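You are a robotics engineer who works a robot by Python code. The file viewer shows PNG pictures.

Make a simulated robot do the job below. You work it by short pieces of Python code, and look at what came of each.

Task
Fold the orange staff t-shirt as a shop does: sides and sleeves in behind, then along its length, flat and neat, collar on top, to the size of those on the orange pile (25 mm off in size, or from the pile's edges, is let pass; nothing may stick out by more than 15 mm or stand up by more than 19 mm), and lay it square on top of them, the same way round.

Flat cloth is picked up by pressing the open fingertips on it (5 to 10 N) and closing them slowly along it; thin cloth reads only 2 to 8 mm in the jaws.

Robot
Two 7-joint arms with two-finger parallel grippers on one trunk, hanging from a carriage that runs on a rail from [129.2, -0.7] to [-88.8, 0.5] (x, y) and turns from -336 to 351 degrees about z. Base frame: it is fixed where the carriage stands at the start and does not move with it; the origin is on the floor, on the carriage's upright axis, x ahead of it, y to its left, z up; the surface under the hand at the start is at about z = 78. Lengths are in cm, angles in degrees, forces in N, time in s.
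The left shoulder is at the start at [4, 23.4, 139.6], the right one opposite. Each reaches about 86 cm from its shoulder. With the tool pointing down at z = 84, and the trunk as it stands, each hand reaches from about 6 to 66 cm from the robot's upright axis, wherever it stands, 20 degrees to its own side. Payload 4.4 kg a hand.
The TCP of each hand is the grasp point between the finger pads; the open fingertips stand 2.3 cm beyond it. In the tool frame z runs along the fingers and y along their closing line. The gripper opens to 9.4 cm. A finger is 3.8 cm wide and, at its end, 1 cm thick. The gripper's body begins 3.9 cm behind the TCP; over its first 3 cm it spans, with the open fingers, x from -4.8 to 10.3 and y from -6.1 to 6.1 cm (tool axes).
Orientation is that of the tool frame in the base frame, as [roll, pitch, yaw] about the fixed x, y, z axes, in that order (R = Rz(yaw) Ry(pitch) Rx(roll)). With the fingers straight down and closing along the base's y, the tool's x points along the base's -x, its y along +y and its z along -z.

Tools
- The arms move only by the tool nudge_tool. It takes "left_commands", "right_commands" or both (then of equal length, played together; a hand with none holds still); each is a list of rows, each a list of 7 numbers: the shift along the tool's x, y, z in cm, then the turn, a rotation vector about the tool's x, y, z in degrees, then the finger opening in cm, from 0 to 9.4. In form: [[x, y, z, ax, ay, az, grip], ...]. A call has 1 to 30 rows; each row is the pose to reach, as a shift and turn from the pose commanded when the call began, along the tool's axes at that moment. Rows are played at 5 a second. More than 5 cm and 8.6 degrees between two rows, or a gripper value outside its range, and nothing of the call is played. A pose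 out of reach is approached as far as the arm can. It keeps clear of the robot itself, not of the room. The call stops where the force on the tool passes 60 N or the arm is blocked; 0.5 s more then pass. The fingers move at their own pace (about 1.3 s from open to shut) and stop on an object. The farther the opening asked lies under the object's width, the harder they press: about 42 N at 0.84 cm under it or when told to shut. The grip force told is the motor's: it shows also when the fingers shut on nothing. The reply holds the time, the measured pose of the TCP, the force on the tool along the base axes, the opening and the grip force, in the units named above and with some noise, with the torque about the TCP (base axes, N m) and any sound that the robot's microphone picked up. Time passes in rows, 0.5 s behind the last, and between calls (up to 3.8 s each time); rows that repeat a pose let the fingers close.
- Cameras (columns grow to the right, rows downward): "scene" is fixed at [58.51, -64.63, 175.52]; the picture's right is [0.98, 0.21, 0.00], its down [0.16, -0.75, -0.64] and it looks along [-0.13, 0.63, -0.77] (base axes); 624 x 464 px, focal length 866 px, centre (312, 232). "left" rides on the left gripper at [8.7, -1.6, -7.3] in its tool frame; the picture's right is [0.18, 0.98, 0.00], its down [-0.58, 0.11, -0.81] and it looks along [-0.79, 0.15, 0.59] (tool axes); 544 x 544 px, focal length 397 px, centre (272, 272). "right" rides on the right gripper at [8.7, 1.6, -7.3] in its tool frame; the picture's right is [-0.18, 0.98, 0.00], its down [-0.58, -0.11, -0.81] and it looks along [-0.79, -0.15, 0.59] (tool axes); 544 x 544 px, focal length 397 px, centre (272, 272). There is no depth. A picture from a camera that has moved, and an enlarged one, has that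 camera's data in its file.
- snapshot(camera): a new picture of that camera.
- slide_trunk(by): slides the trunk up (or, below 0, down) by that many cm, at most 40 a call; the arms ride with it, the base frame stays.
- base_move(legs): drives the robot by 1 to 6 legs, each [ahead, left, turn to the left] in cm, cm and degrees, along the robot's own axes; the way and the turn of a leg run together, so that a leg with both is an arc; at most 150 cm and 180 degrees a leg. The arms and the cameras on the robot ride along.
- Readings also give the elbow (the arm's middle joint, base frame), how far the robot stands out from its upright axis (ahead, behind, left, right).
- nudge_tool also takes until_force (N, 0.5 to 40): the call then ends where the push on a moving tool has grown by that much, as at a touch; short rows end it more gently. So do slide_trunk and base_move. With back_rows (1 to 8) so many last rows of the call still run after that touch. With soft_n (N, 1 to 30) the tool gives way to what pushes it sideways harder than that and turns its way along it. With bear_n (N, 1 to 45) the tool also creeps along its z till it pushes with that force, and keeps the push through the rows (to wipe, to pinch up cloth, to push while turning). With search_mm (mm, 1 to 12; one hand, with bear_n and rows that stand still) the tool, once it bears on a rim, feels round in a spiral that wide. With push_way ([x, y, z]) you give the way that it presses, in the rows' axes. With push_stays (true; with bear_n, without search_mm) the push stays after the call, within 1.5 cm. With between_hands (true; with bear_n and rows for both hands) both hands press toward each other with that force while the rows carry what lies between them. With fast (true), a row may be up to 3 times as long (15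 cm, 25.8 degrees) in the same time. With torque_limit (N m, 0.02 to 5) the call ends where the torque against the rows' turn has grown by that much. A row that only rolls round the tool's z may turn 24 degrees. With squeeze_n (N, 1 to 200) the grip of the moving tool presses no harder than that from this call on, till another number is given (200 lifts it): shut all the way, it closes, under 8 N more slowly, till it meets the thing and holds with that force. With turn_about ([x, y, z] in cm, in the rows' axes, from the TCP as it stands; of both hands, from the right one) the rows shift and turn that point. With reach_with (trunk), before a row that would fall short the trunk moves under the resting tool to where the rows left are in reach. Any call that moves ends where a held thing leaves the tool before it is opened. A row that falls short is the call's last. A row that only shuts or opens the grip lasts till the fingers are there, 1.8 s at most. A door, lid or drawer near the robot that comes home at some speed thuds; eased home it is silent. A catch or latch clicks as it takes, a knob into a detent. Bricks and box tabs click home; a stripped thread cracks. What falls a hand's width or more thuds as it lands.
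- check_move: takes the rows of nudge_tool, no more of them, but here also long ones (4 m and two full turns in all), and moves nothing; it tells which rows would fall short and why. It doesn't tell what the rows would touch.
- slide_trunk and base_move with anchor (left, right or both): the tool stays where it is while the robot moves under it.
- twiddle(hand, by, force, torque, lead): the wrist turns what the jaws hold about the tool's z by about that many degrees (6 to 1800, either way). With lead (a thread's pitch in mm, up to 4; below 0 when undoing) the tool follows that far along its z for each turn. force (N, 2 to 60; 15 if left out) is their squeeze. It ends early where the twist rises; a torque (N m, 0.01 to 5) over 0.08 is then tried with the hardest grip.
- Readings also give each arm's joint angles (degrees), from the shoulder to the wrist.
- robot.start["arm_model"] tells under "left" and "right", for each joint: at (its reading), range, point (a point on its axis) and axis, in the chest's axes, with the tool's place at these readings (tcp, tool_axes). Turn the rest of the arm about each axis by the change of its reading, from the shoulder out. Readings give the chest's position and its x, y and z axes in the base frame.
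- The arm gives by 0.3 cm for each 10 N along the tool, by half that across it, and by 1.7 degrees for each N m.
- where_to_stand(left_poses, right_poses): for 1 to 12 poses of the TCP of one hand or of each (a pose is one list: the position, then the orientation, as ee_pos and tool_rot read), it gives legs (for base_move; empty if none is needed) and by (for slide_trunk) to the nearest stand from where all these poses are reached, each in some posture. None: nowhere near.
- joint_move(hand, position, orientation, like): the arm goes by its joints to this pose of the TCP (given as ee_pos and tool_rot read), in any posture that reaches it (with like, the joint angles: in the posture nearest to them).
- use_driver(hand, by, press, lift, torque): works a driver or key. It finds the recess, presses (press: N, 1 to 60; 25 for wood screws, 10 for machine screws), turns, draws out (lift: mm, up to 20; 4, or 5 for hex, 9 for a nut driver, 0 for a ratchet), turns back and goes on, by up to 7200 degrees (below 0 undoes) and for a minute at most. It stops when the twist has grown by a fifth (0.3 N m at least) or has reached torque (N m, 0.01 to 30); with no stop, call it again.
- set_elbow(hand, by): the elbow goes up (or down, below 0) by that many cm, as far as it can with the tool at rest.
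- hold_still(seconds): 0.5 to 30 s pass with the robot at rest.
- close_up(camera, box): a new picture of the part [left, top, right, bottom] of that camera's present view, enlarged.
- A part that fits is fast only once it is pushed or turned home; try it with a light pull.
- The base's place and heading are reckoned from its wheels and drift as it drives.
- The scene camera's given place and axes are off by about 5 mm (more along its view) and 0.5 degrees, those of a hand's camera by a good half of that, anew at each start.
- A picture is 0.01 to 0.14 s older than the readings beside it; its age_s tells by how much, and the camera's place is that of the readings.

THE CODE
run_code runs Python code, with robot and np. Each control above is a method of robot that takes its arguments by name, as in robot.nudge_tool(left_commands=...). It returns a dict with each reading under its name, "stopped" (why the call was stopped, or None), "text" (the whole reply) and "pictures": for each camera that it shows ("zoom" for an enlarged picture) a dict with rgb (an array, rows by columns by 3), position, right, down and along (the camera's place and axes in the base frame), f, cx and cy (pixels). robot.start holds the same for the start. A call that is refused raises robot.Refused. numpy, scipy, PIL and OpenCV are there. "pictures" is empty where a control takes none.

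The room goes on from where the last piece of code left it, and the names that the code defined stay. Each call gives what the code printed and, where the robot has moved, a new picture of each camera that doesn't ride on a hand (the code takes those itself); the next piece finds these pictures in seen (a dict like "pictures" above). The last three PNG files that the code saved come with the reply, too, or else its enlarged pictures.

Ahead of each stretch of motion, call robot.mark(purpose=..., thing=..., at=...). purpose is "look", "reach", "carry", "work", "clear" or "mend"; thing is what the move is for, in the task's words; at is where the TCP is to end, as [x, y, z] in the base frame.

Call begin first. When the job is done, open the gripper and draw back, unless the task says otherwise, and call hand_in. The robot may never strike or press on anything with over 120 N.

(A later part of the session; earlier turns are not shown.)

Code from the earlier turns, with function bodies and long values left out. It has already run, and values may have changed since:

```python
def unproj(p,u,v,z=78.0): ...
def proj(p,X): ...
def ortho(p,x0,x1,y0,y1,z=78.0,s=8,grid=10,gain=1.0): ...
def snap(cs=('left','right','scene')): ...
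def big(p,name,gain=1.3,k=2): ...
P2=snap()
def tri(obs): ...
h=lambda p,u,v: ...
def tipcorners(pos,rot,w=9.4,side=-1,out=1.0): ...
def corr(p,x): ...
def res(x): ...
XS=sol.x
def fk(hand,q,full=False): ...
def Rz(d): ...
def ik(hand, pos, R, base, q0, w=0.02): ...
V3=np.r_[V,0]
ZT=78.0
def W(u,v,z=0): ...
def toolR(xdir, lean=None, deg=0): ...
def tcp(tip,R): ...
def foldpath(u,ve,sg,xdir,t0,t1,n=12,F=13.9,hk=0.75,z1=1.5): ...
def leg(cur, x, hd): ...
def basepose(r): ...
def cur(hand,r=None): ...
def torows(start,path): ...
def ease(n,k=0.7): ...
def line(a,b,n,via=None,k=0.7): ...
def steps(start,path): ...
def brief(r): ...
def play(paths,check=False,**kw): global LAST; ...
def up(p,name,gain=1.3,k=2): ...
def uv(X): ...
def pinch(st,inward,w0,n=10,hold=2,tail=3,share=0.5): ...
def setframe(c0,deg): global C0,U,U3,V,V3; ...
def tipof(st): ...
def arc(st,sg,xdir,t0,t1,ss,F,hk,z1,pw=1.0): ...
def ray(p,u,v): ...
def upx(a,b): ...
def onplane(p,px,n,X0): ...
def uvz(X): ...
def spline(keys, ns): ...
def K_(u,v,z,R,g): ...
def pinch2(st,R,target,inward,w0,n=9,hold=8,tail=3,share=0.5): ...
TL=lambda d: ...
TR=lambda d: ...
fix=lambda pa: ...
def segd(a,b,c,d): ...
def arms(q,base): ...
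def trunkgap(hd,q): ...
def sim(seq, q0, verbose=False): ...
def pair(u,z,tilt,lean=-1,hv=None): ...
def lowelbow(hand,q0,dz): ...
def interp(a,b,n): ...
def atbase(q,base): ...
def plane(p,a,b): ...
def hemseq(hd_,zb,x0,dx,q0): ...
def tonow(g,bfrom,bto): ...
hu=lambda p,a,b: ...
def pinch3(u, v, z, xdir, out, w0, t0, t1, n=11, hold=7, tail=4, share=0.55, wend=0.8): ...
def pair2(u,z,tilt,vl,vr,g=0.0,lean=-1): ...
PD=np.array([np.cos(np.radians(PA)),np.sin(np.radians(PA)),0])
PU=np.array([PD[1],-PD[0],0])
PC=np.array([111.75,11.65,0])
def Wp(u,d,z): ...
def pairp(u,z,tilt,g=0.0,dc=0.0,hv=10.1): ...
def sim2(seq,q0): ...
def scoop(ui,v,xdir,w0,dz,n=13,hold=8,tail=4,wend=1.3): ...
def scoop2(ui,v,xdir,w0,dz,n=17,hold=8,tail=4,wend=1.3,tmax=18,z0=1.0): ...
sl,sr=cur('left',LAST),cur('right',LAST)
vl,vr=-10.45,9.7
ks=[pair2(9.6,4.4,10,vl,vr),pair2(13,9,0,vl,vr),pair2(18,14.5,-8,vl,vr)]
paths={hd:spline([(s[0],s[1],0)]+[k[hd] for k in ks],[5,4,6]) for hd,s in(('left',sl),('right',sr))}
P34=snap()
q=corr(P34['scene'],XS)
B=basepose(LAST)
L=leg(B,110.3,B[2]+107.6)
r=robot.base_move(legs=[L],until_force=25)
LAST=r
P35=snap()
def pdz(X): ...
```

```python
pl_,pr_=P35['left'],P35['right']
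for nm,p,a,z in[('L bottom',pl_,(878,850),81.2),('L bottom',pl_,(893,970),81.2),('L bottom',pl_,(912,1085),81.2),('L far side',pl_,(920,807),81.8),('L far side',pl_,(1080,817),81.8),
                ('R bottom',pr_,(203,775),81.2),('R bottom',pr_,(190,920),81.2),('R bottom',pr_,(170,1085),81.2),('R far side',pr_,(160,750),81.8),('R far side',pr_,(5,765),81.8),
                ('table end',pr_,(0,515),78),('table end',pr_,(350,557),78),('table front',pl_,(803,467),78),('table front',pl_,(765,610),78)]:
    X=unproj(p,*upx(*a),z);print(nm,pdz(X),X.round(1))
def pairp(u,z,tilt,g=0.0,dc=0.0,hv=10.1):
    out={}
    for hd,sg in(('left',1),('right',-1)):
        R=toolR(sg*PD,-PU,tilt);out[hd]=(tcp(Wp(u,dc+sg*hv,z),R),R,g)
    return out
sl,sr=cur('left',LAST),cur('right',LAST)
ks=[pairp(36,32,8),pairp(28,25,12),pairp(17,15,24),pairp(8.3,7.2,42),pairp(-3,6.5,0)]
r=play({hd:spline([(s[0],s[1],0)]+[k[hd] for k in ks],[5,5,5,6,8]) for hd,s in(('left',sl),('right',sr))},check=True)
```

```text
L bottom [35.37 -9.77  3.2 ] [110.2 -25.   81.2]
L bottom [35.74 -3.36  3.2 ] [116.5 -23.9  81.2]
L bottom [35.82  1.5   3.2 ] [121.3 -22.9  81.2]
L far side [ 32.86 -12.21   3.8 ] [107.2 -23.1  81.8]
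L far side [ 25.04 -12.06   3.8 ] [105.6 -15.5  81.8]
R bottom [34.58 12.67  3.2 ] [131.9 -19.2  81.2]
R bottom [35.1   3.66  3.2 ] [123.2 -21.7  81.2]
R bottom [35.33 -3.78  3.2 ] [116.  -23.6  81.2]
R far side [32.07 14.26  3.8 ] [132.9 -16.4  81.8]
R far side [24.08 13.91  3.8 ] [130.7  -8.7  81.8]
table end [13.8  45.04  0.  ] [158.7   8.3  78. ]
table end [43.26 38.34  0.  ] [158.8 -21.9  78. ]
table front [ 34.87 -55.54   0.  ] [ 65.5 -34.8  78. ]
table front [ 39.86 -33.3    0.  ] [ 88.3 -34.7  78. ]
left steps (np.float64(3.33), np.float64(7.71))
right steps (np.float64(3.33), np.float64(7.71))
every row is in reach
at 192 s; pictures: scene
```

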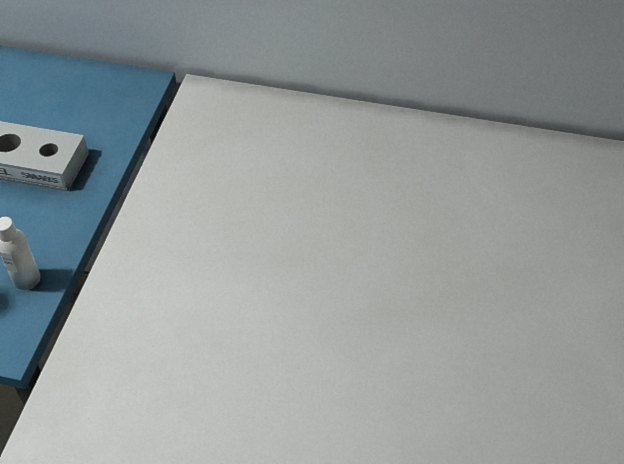

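```python
PC=np.array([111.75+1.2,11.65-0.3,0]);DC=0.25
sl,sr=cur('left',LAST),cur('right',LAST)
pp=lambda u,z,t,g=0.0:pairp(u,z,t,g,DC,10.12)
ks=[pp(37.6,33,8),pp(35.0,30.2,9),pp(28.8,25,13),pp(17.6,15.3,25)]
full=ks+[pp(10.6,9.2,38),pp(8.4,6.4,47),pp(0,8,40,2.6)]
r=play({hd:spline([(s[0],s[1],0)]+[k[hd] for k in full],[5,3,4,6,4,3,4]) for hd,s in(('left',sl),('right',sr))},check=True)
paths={hd:spline([(s[0],s[1],0)]+[k[hd] for k in ks],[9,4,6,10]) for hd,s in(('left',sl),('right',sr))}
r=play(paths,check=True)
if 'every row' in r['text']:
    robot.mark(purpose="carry",thing="folded orange t-shirt, onto the orange pile",at=[float(a) for a in ks[-1]['right'][0].round(1)])
    r=play(paths)
    P36=snap(('left','right'))
    up(P36['left'],'left.png',1.3);up(P36['right'],'right.png',1.3)
    print(pdz(tipof(cur('left',LAST))),pdz(tipof(cur('right',LAST))))
```

```text
left steps (np.float64(2.81), np.float64(3.72))
right steps (np.float64(2.81), np.float64(3.72))
every row is in reach
left steps (np.float64(2.03), np.float64(1.62))
right steps (np.float64(2.03), np.float64(1.62))
every row is in reach
left steps (np.float64(2.03), np.float64(1.62))
right steps (np.float64(2.03), np.float64(1.62))
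t 202.1 stopped None
left [126.74, -2.48, 95.32] [154.9, -0.1, 13.1] F [-2.3, 1.8, -1.8] w 0.77 gf 16.7 q [-38.6, 23.5, -40.8, 98.9, -40.6, -43.7, -20.0] el [141.3, 23.7, 130.6]
right [107.08, -7.08, 95.38] [-155.1, 0.1, -166.9] F [0.4, 0.0, 0.1] w 0.88 gf 30.5 q [-36.7, 7.9, -44.6, 91.5, -49.5, -48.9, -20.9] el [80.1, 9.2, 128.3]
["left joints allow a turn about the tool's z of: [220.0, -130.0]", "right joints allow a turn about the tool's z of: [70.0, -230.0]"]
[17.55 10.33 15.24] [17.61 -9.86 15.29]
at 202 s; pictures: scene, left.png, right.png
```

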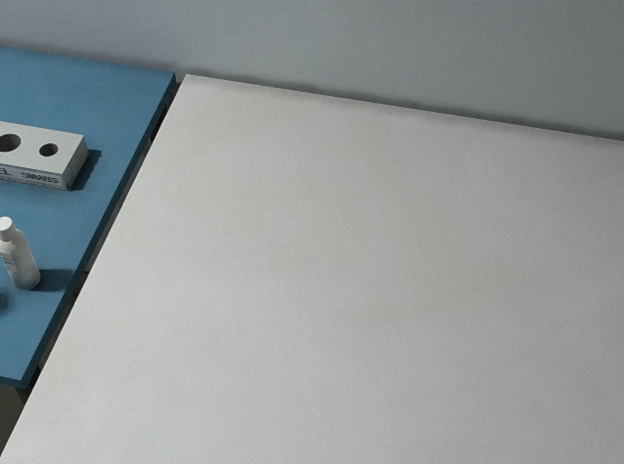

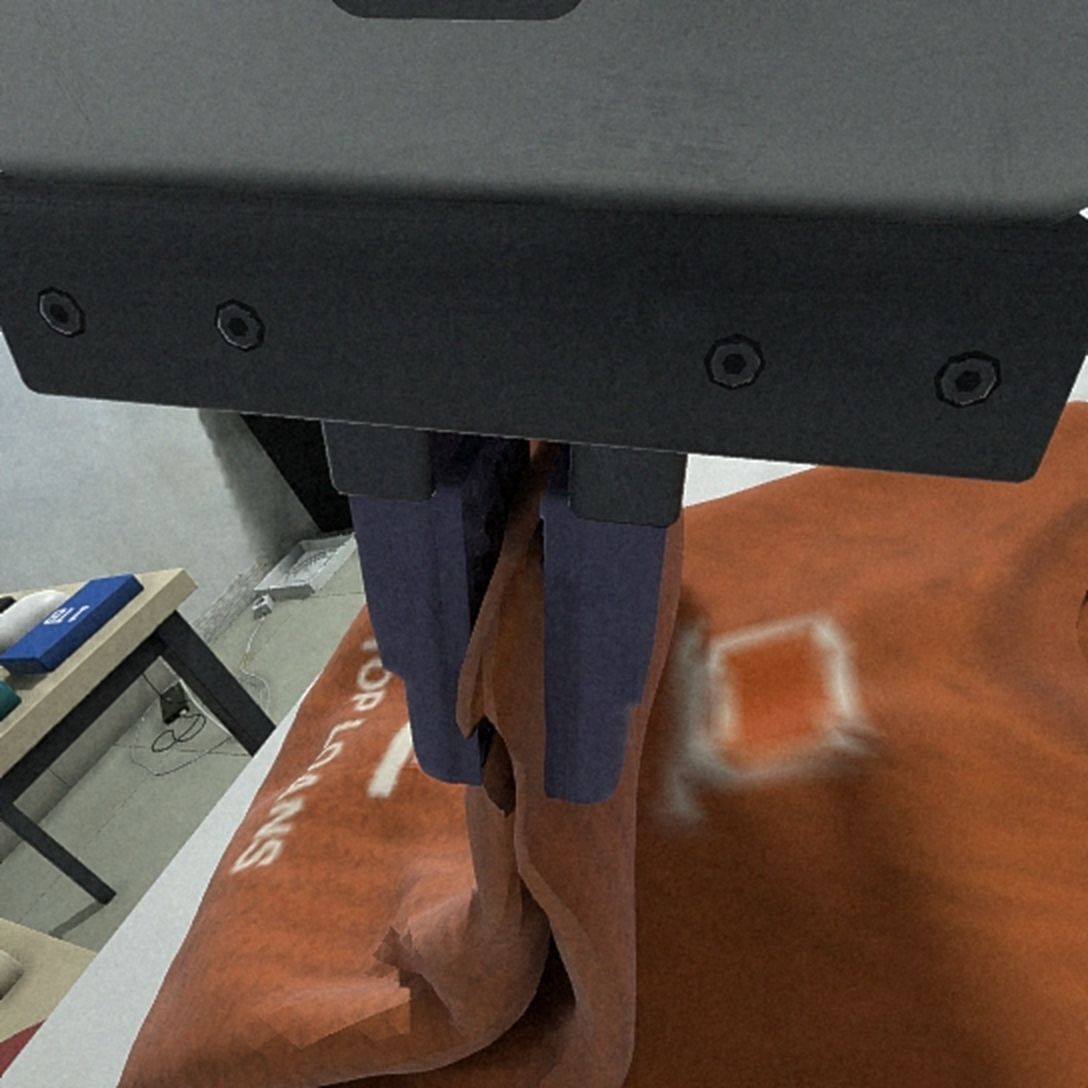

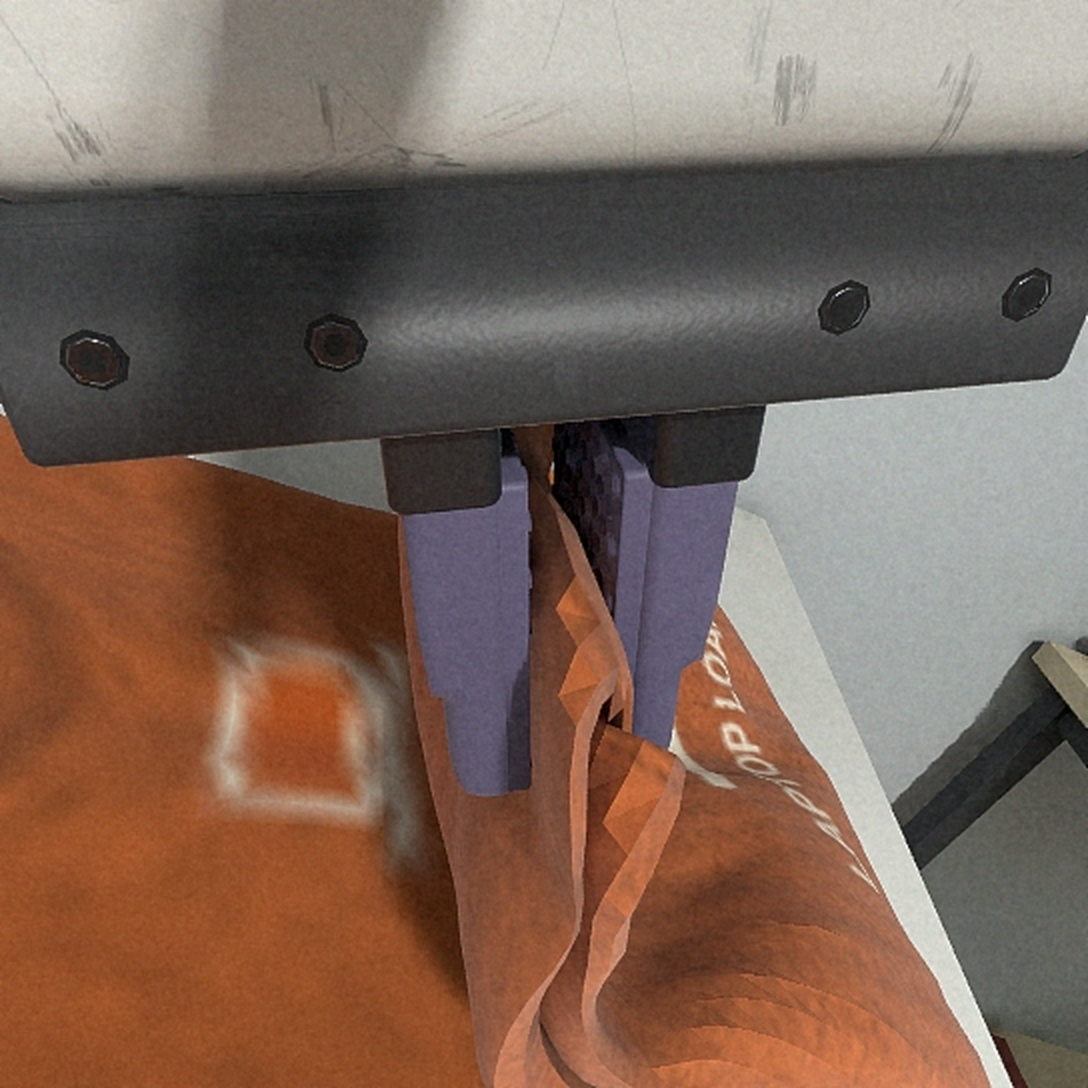

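```python
sl,sr=cur('left',LAST),cur('right',LAST)
ks=[pp(11.2,10.2,37),pp(8.5,6.7,47)]
paths={hd:spline([(s[0],s[1],0)]+[k[hd] for k in ks],[8,7]) for hd,s in(('left',sl),('right',sr))}
r=play(paths,check=True)
if 'every row' in r['text']:
    robot.mark(purpose="carry",thing="folded orange t-shirt, onto the orange pile",at=[float(a) for a in ks[-1]['right'][0].round(1)])
    r=play(paths)
    P37=snap(('left','right'))
    up(P37['left'],'left.png',1.3);up(P37['right'],'right.png',1.3)
    print(pdz(tipof(cur('left',LAST))),pdz(tipof(cur('right',LAST))))
```

```text
left steps (np.float64(1.44), np.float64(1.97))
right steps (np.float64(1.45), np.float64(2.01))
every row is in reach
left steps (np.float64(1.44), np.float64(1.97))
right steps (np.float64(1.45), np.float64(2.01))
t 205.8 stopped None
left [124.48, 6.99, 86.36] [133.1, 0.2, 13.0] F [-2.3, 1.4, -3.4] w 0.77 gf 16.8 q [-32.6, 13.0, -51.2, 52.3, -109.8, -51.2, 53.7] el [134.9, 20.3, 127.3]
right [104.83, 2.4, 86.22] [-133.0, 0.0, -167.3] F [2.5, -2.1, 0.6] w 0.88 gf 30.3 q [-27.0, -1.8, -59.1, 37.5, -104.0, -59.5, 50.7] el [88.0, 5.9, 125.6]
["left joints allow a turn about the tool's z of: [240.0, -120.0]", "right joints allow a turn about the tool's z of: [120.0, -220.0]"]
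[ 8.52 10.25  6.79] [ 8.58 -9.93  6.65]
at 206 s; pictures: scene, left.png, right.png
```

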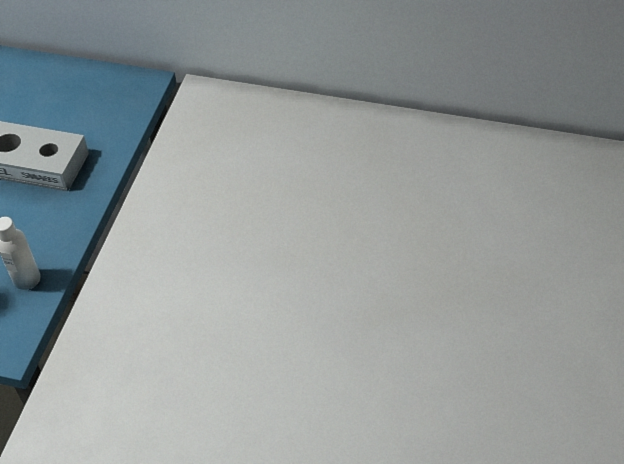

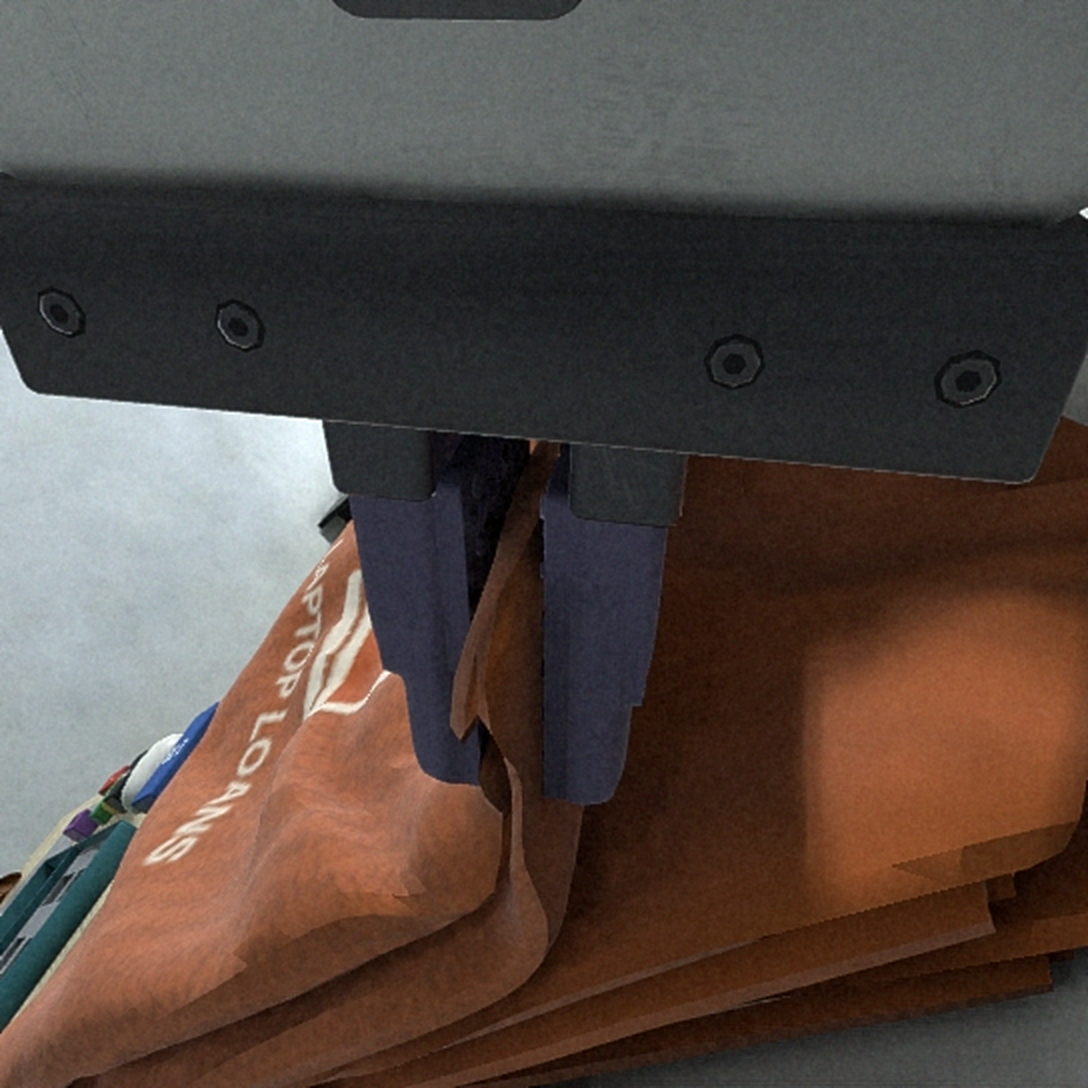

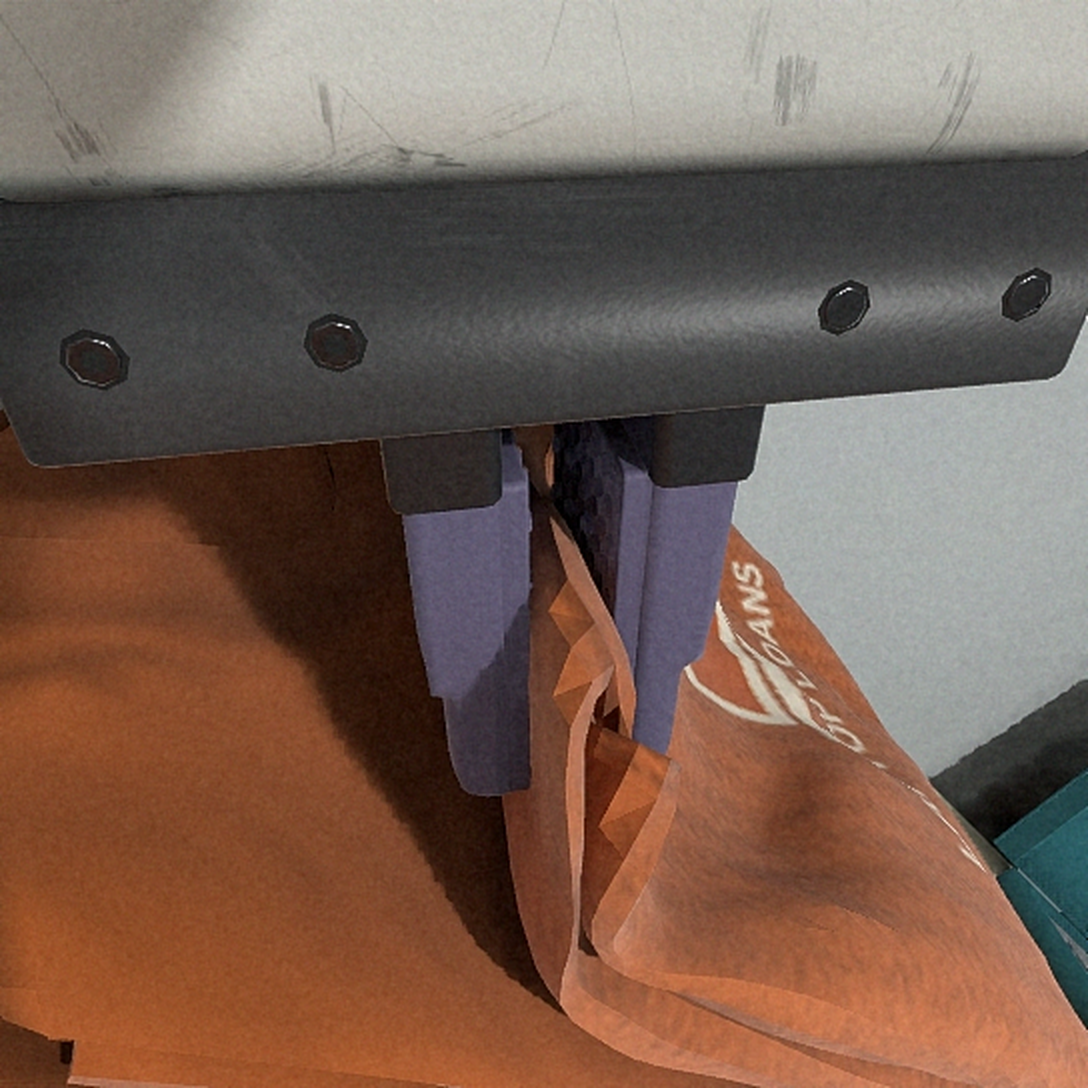

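```python
pl_,pr_=P37['left'],P37['right']
def trip(a,b,L=None,R=None):
    X,e=tri([hu(L or pl_,*a),hu(R or pr_,*b)]);return pdz(X),e
print('S',trip((168,848),(746,574)))
print('N',trip((198,815),(750,600)))
print('A',trip((222,786),(757,625)))
print('O',trip((252,755),(770,652)))
print('P2',trip((287,690),(815,722)))
print('O1',trip((298,660),(842,738)))
print('S at P36',trip((255,860),(700,600),P36['left'],P36['right']))
for z in(6,7,8):
    print(z,'sil L',[pdz(unproj(pl_,*upx(*a),78+z))[:2] for a in[(345,530),(218,705),(100,900),(5,1025)]],'sil R',[pdz(unproj(pr_,*upx(*a),78+z))[:2] for a in[(735,528),(830,650),(930,780),(1085,1025)]])
for nm,p,a,z in[('pile sh corner',pl_,(1070,855),81.2),('pile hem corner',pl_,(993,930),80.3),('pile low hem',pl_,(1050,990),78.3),('pile side',pl_,(600,1000),81.5),('mine low',pl_,(500,1000),82.3),('mine low',pl_,(250,1075),82.3),('mine low R',pr_,(640,1060),82.3),('pile R',pr_,(75,1080),80.6)]:
    print(nm,pdz(unproj(p,*upx(*a),z)))
r=robot.close_up(camera='left',box=[280,0,544,300]); up(r['pictures']['zoom'],'z1.png',1.4)
r=robot.close_up(camera='right',box=[0,0,300,300]); up(r['pictures']['zoom'],'z2.png',1.4)
```

```text
S (array([26.37,  7.05,  7.16]), [0.07, 0.07])
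N (array([26.39,  5.66,  6.81]), [0.17, 0.17])
A (array([26.45,  4.34,  6.56]), [0.24, 0.24])
O (array([26.46,  2.79,  6.34]), [0.14, 0.14])
P2 (array([26.98, -0.71,  6.36]), [0.16, 0.16])
O1 (array([26.77, -2.  ,  6.81]), [0.01, 0.01])
S at P36 (array([32.35,  6.63,  7.4 ]), [0.09, 0.09])
6 sil L [array([ 41.89, -26.4 ]), array([44.29, -9.84]), array([39.85,  4.13]), array([42.1 ,  8.86])] sil R [array([37.53, 22.13]), array([42.03, 13.  ]), array([45.61,  4.72]), array([41.87, -8.85])]
7 sil L [array([ 35.06, -18.91]), array([37.07, -5.07]), array([33.35,  6.59]), array([35.24, 10.55])] sil R [array([31.38, 15.38]), array([35.14,  7.77]), array([38.12,  0.86]), array([ 35.  , -10.47])]
8 sil L [array([ 28.23, -11.41]), array([29.84, -0.3 ]), array([26.86,  9.06]), array([28.37, 12.23])] sil R [array([25.23,  8.63]), array([28.24,  2.53]), array([30.63, -3.01]), array([ 28.13, -12.08])]
pile sh corner [ 2.96 13.03  3.2 ]
pile hem corner [ 4.35 13.06  2.3 ]
pile low hem [ 4.63 12.8   0.3 ]
pile side [ 9.91 13.3   3.5 ]
mine low [11.35 13.37  4.3 ]
mine low [19.85 13.22  4.3 ]
mine low R [ 12.25 -13.8    4.3 ]
pile R [  4.38 -14.47   2.6 ]
at 211 s; pictures: z1.png, z2.png
```

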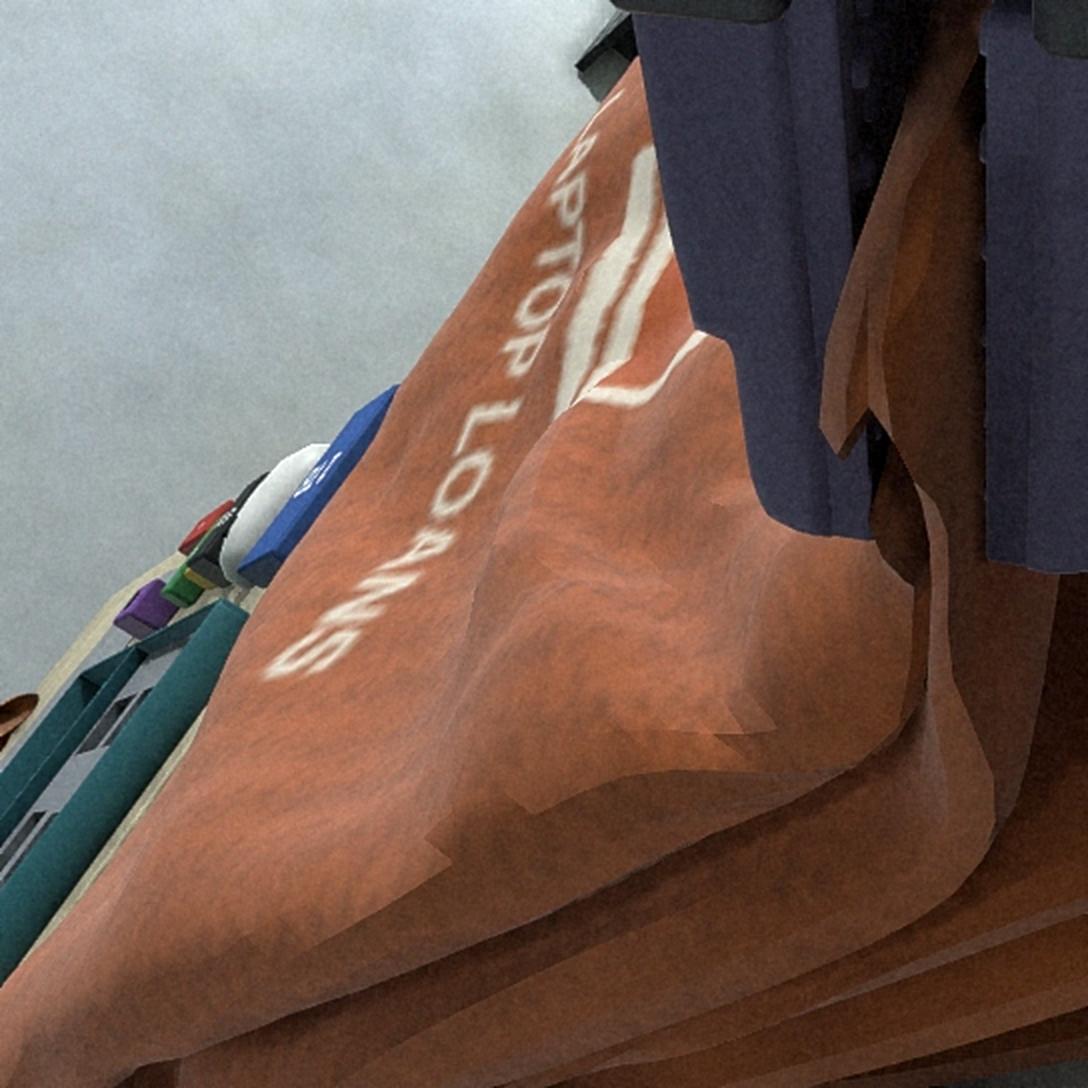

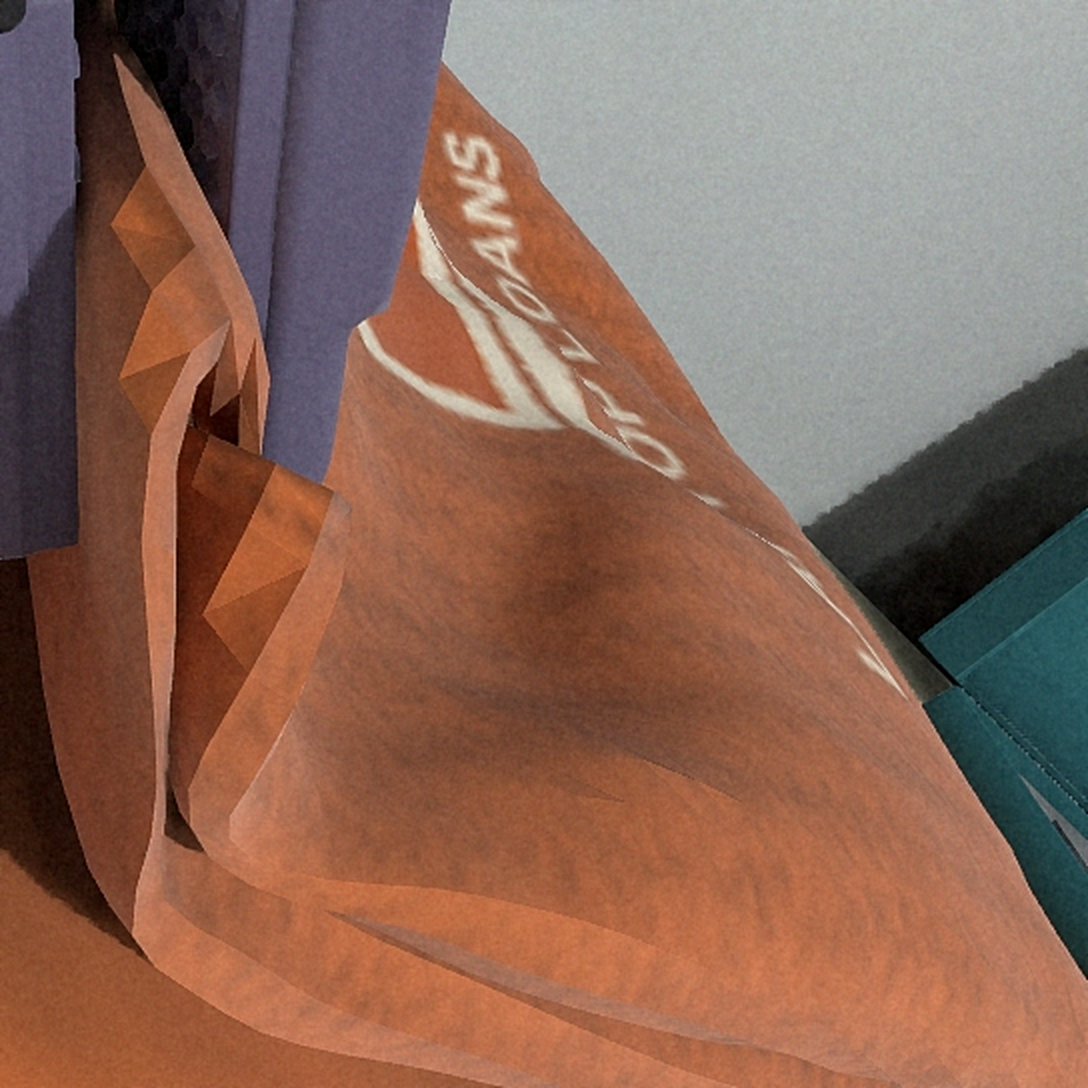

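```python
for hd,p,sg,pts in[('right',pr_,-1,{'shoulder':(681,765),'hem':(612,678),'bend top':(610,965),'bend low':(565,1010)}),('left',pl_,1,{'corner a':(470,737),'corner b':(452,715),'edge':(510,760),'bend top':(495,900),'bend low':(545,945)})]:
    st=cur(hd,LAST)
    for nm,a in pts.items():
        for dd in(12.6,13.3):
            X=onplane(p,upx(*a),PD,Wp(0,sg*dd,0));print(hd,nm,dd,pdz(X),'depth in jaws',round(float(-(X-tipof(st))@st[1][:,2]),1))
for a in[(440,335),(560,478)]: print('pile text',((unproj(P2['left'],a[0]/2,a[1]/2,81.9)+np.array([1.2,-0.3,0])-PC)@np.array([PU,PD]).T).round(1))
sl,sr=cur('left',LAST),cur('right',LAST)
for k in[pp(5.3,6.4,47),pp(5.3,6.4,42),pp(5.3,6.4,38)]:
    paths={hd:line((s[0],s[1],0),k[hd],8) for hd,s in(('left',sl),('right',sr))}
    r=play(paths,check=True)
```

```text
right shoulder 12.6 [  8.44 -12.6    8.5 ] depth in jaws 1.4
right shoulder 13.3 [  7.5  -13.3    8.92] depth in jaws 2.3
right hem 12.6 [  6.46 -12.6    8.99] depth in jaws 3.1
right hem 13.3 [  5.75 -13.3    9.34] depth in jaws 3.9
right bend top 12.6 [ 11.61 -12.6    4.61] depth in jaws -3.6
right bend top 13.3 [ 10.3  -13.3    5.48] depth in jaws -2.1
right bend low 12.6 [ 12.06 -12.6    3.19] depth in jaws -4.9
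right bend low 13.3 [ 10.7  -13.3    4.22] depth in jaws -3.2
left corner a 12.6 [ 7.76 12.6   8.21] depth in jaws 1.5
left corner a 13.3 [ 6.97 13.3   8.63] depth in jaws 2.4
left corner b 12.6 [ 7.64 12.6   8.62] depth in jaws 1.9
left corner b 13.3 [ 6.86 13.3   8.99] depth in jaws 2.7
left edge 12.6 [ 7.65 12.6   7.61] depth in jaws 1.2
left edge 13.3 [ 6.87 13.3   8.09] depth in jaws 2.1
left bend top 12.6 [10.38 12.6   5.5 ] depth in jaws -2.2
left bend top 13.3 [ 9.31 13.3   6.21] depth in jaws -1.0
left bend low 12.6 [10.62 12.6   4.18] depth in jaws -3.3
left bend low 13.3 [ 9.52 13.3   5.03] depth in jaws -1.9
pile text [23.5 -6.9]
pile text [22.9  7.1]
left steps (np.float64(0.56), np.float64(0.04))
right steps (np.float64(0.56), np.float64(0.05))
every row is in reach
left steps (np.float64(0.53), np.float64(0.84))
right steps (np.float64(0.54), np.float64(0.86))
every row is in reach
left steps (np.float64(0.51), np.float64(1.53))
right steps (np.float64(0.52), np.float64(1.54))
every row is in reach
at 215 s; pictures: scene
```

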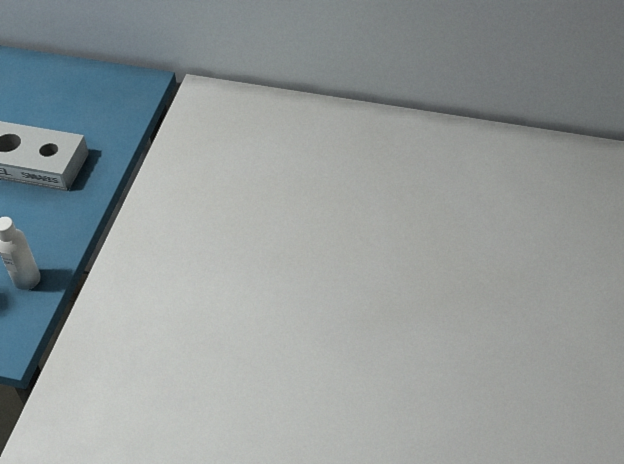

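```python
sl,sr=cur('left',LAST),cur('right',LAST)
k=pp(5.3,6.3,46)
paths={hd:line((s[0],s[1],0),k[hd],8) for hd,s in(('left',sl),('right',sr))}
robot.mark(purpose="carry",thing="folded orange t-shirt, square on the orange pile",at=[float(a) for a in k['right'][0].round(1)])
r=play(paths)
P38=snap(('left','right'))
up(P38['left'],'left.png',1.3);up(P38['right'],'right.png',1.3)
print(pdz(tipof(cur('left',LAST))),pdz(tipof(cur('right',LAST))))
```

```text
left steps (np.float64(0.55), np.float64(0.16))
right steps (np.float64(0.56), np.float64(0.18))
t 217.5 stopped None
left [123.92, 10.08, 85.87] [134.1, 0.2, 13.0] F [-3.5, 2.3, -3.6] w 0.77 gf 16.5 q [-32.7, 11.5, -53.2, 46.6, -111.2, -54.0, 57.8] el [133.9, 20.3, 127.3]
right [104.17, 5.64, 85.91] [-133.8, 0.1, -166.9] F [3.3, -0.3, 0.6] w 0.88 gf 29.5 q [-26.7, -5.1, -61.4, 27.9, -105.8, -62.7, 57.0] el [90.2, 6.3, 125.8]
["left joints allow a turn about the tool's z of: [240.0, -110.0]", "right joints allow a turn about the tool's z of: [110.0, -230.0]"]
[ 5.36 10.4   6.27] [ 5.25 -9.83  6.32]
at 218 s; pictures: scene, left.png, right.png
```

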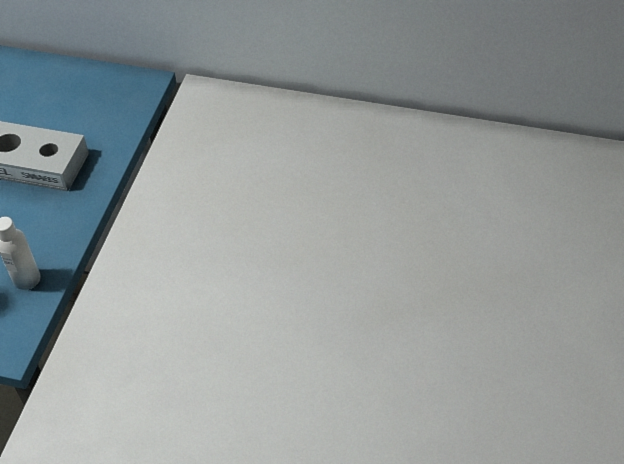

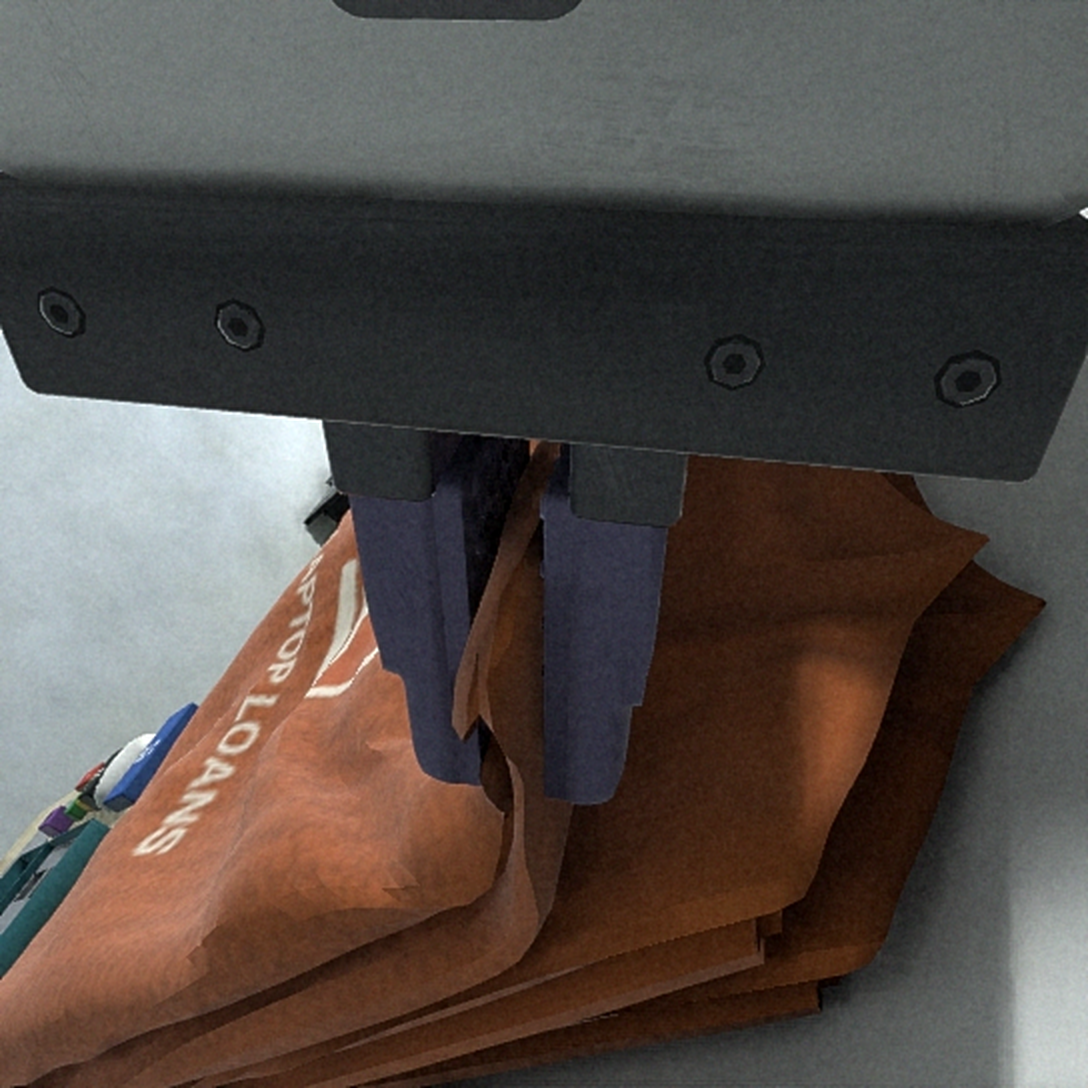

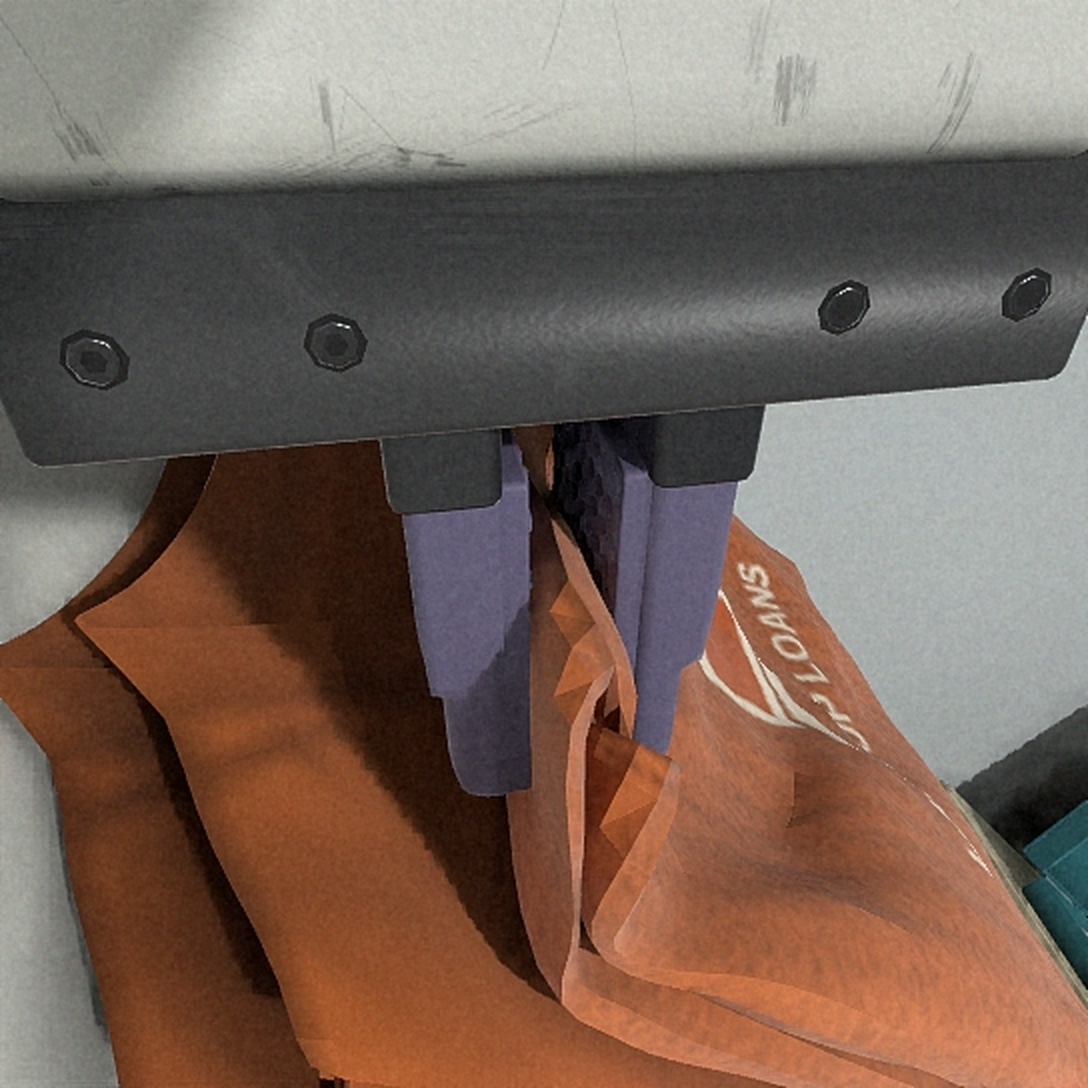

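```python
pl_,pr_=P38['left'],P38['right']
for nm,a,b in[('S',(156,840),(753,575)),('N',(187,805),(760,598)),('A',(213,772),(768,622)),('O',(241,736),(784,652)),('L',(258,705),(805,682)),('P',(282,667),(826,716))]:
    print(nm,trip(a,b))
for nm,p,a,z in[('pile tip +',pl_,(988,540),80.1),('low tip +',pl_,(1046,602),78.2),('pile sh +',pl_,(803,897),81.2),('low sh +',pl_,(877,960),79.2),('pile tip -',pr_,(76,621),80.1),('pile sh -',pr_,(305,1065),81.2),
                ('mine low +',pl_,(480,980),82.3),('mine low +',pl_,(230,1065),82.3),('mine low -',pr_,(640,1055),82.3)]:
    print(nm,pdz(unproj(p,*upx(*a),z)))
for z in(6,6.5,7,7.5,8):
    print(z,'sil L',[pdz(unproj(pl_,*upx(*a),78+z))[:2] for a in[(345,517),(197,705),(100,845),(5,980)]],'sil R',[pdz(unproj(pr_,*upx(*a),78+z))[:2] for a in[(738,518),(798,565),(880,690),(1020,885),(1085,1000)]])
```

```text
S (array([23.21,  7.17,  6.77]), [0.05, 0.05])
N (array([23.16,  5.76,  6.53]), [0.08, 0.08])
A (array([23.11,  4.35,  6.35]), [0.14, 0.14])
O (array([23.15,  2.63,  6.22]), [0.11, 0.11])
L (array([23.38,  1.04,  6.26]), [0.12, 0.12])
P (array([23.21, -0.85,  6.3 ]), [0.12, 0.12])
pile tip + [-0.71  6.71  2.1 ]
low tip + [-0.78  6.61  0.2 ]
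pile sh + [ 2.81 12.99  3.2 ]
low sh + [ 2.99 12.8   1.2 ]
pile tip - [-0.64 -8.17  2.1 ]
pile sh - [  3.19 -14.33   3.2 ]
mine low + [ 7.95 13.5   4.3 ]
mine low + [16.06 13.54  4.3 ]
mine low - [  8.34 -13.89   4.3 ]
6 sil L [array([ 34.75, -22.93]), array([39.7 , -7.99]), array([38.53,  1.57]), array([38.08,  7.94])] sil R [array([33.12, 21.95]), array([44.3 , 25.88]), array([40.91, 10.59]), array([41.18, -2.13]), array([37.09, -8.25])]
6.5 sil L [array([ 31.46, -19.23]), array([35.98, -5.61]), array([34.92,  3.12]), array([34.51,  8.93])] sil R [array([30.  , 18.44]), array([40.21, 22.03]), array([37.12,  8.06]), array([37.37, -3.55]), array([33.63, -9.14])]
7 sil L [array([ 28.18, -15.53]), array([32.27, -3.22]), array([31.3 ,  4.66]), array([30.93,  9.92])] sil R [array([26.89, 14.92]), array([36.13, 18.17]), array([33.33,  5.53]), array([33.55, -4.98]), array([ 30.17, -10.04])]
7.5 sil L [array([ 24.9 , -11.83]), array([28.55, -0.83]), array([27.69,  6.21]), array([27.36, 10.91])] sil R [array([23.77, 11.41]), array([32.04, 14.32]), array([29.54,  3.  ]), array([29.74, -6.41]), array([ 26.71, -10.94])]
8 sil L [array([21.62, -8.14]), array([24.84,  1.56]), array([24.08,  7.76]), array([23.78, 11.9 ])] sil R [array([20.66,  7.89]), array([27.96, 10.46]), array([25.75,  0.47]), array([25.92, -7.84]), array([ 23.25, -11.84])]
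at 218 s; pictures: none, as the robot has not moved
```

```python
sl,sr=cur('left',LAST),cur('right',LAST)
for ks in([pp(5.5,6.7,46,2.8),pp(1.2,6.2,42,3.2),pp(-3.5,7.8,28,3.2)],[pp(5.5,6.7,45,2.8),pp(1.2,6.3,38,3.2),pp(-3.5,7.8,24,3.2)]):
    paths={hd:fix(spline([(s[0],s[1],0.9)]+[k[hd] for k in ks],[4,7,6])) for hd,s in(('left',sl),('right',sr))}
    r=play(paths,check=True)
    if 'every row' in r['text']: break
if 'every row' in r['text']:
    robot.mark(purpose="clear",thing="folded orange t-shirt on the pile",at=[float(a) for a in ks[-1]['right'][0].round(1)])
    r=play(paths)
    P39=snap(('left','right'))
    up(P39['left'],'left.png',1.3);up(P39['right'],'right.png',1.3)
```

```text
left steps (np.float64(1.04), np.float64(3.24))
right steps (np.float64(1.04), np.float64(3.24))
every row is in reach
left steps (np.float64(1.04), np.float64(3.24))
right steps (np.float64(1.04), np.float64(3.24))
t 226.1 stopped None
left [122.05, 18.16, 87.77] [151.6, -0.1, 12.9] F [-1.8, 0.9, -2.4] w 3.09 gf 0.0 q [-44.0, 13.8, -45.6, 59.2, -100.6, -39.6, 41.6] el [134.3, 26.1, 131.6]
right [102.31, 13.64, 87.9] [-152.0, -0.5, -166.9] F [2.4, 0.4, -0.1] w 3.15 gf 0.0 q [-38.4, 0.8, -55.2, 47.9, -93.7, -49.2, 37.0] el [84.7, 11.7, 129.2]
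["left joints allow a turn about the tool's z of: [240.0, -130.0]", "right joints allow a turn about the tool's z of: [130.0, -210.0]"]
at 226 s; pictures: scene, left.png, right.png
```

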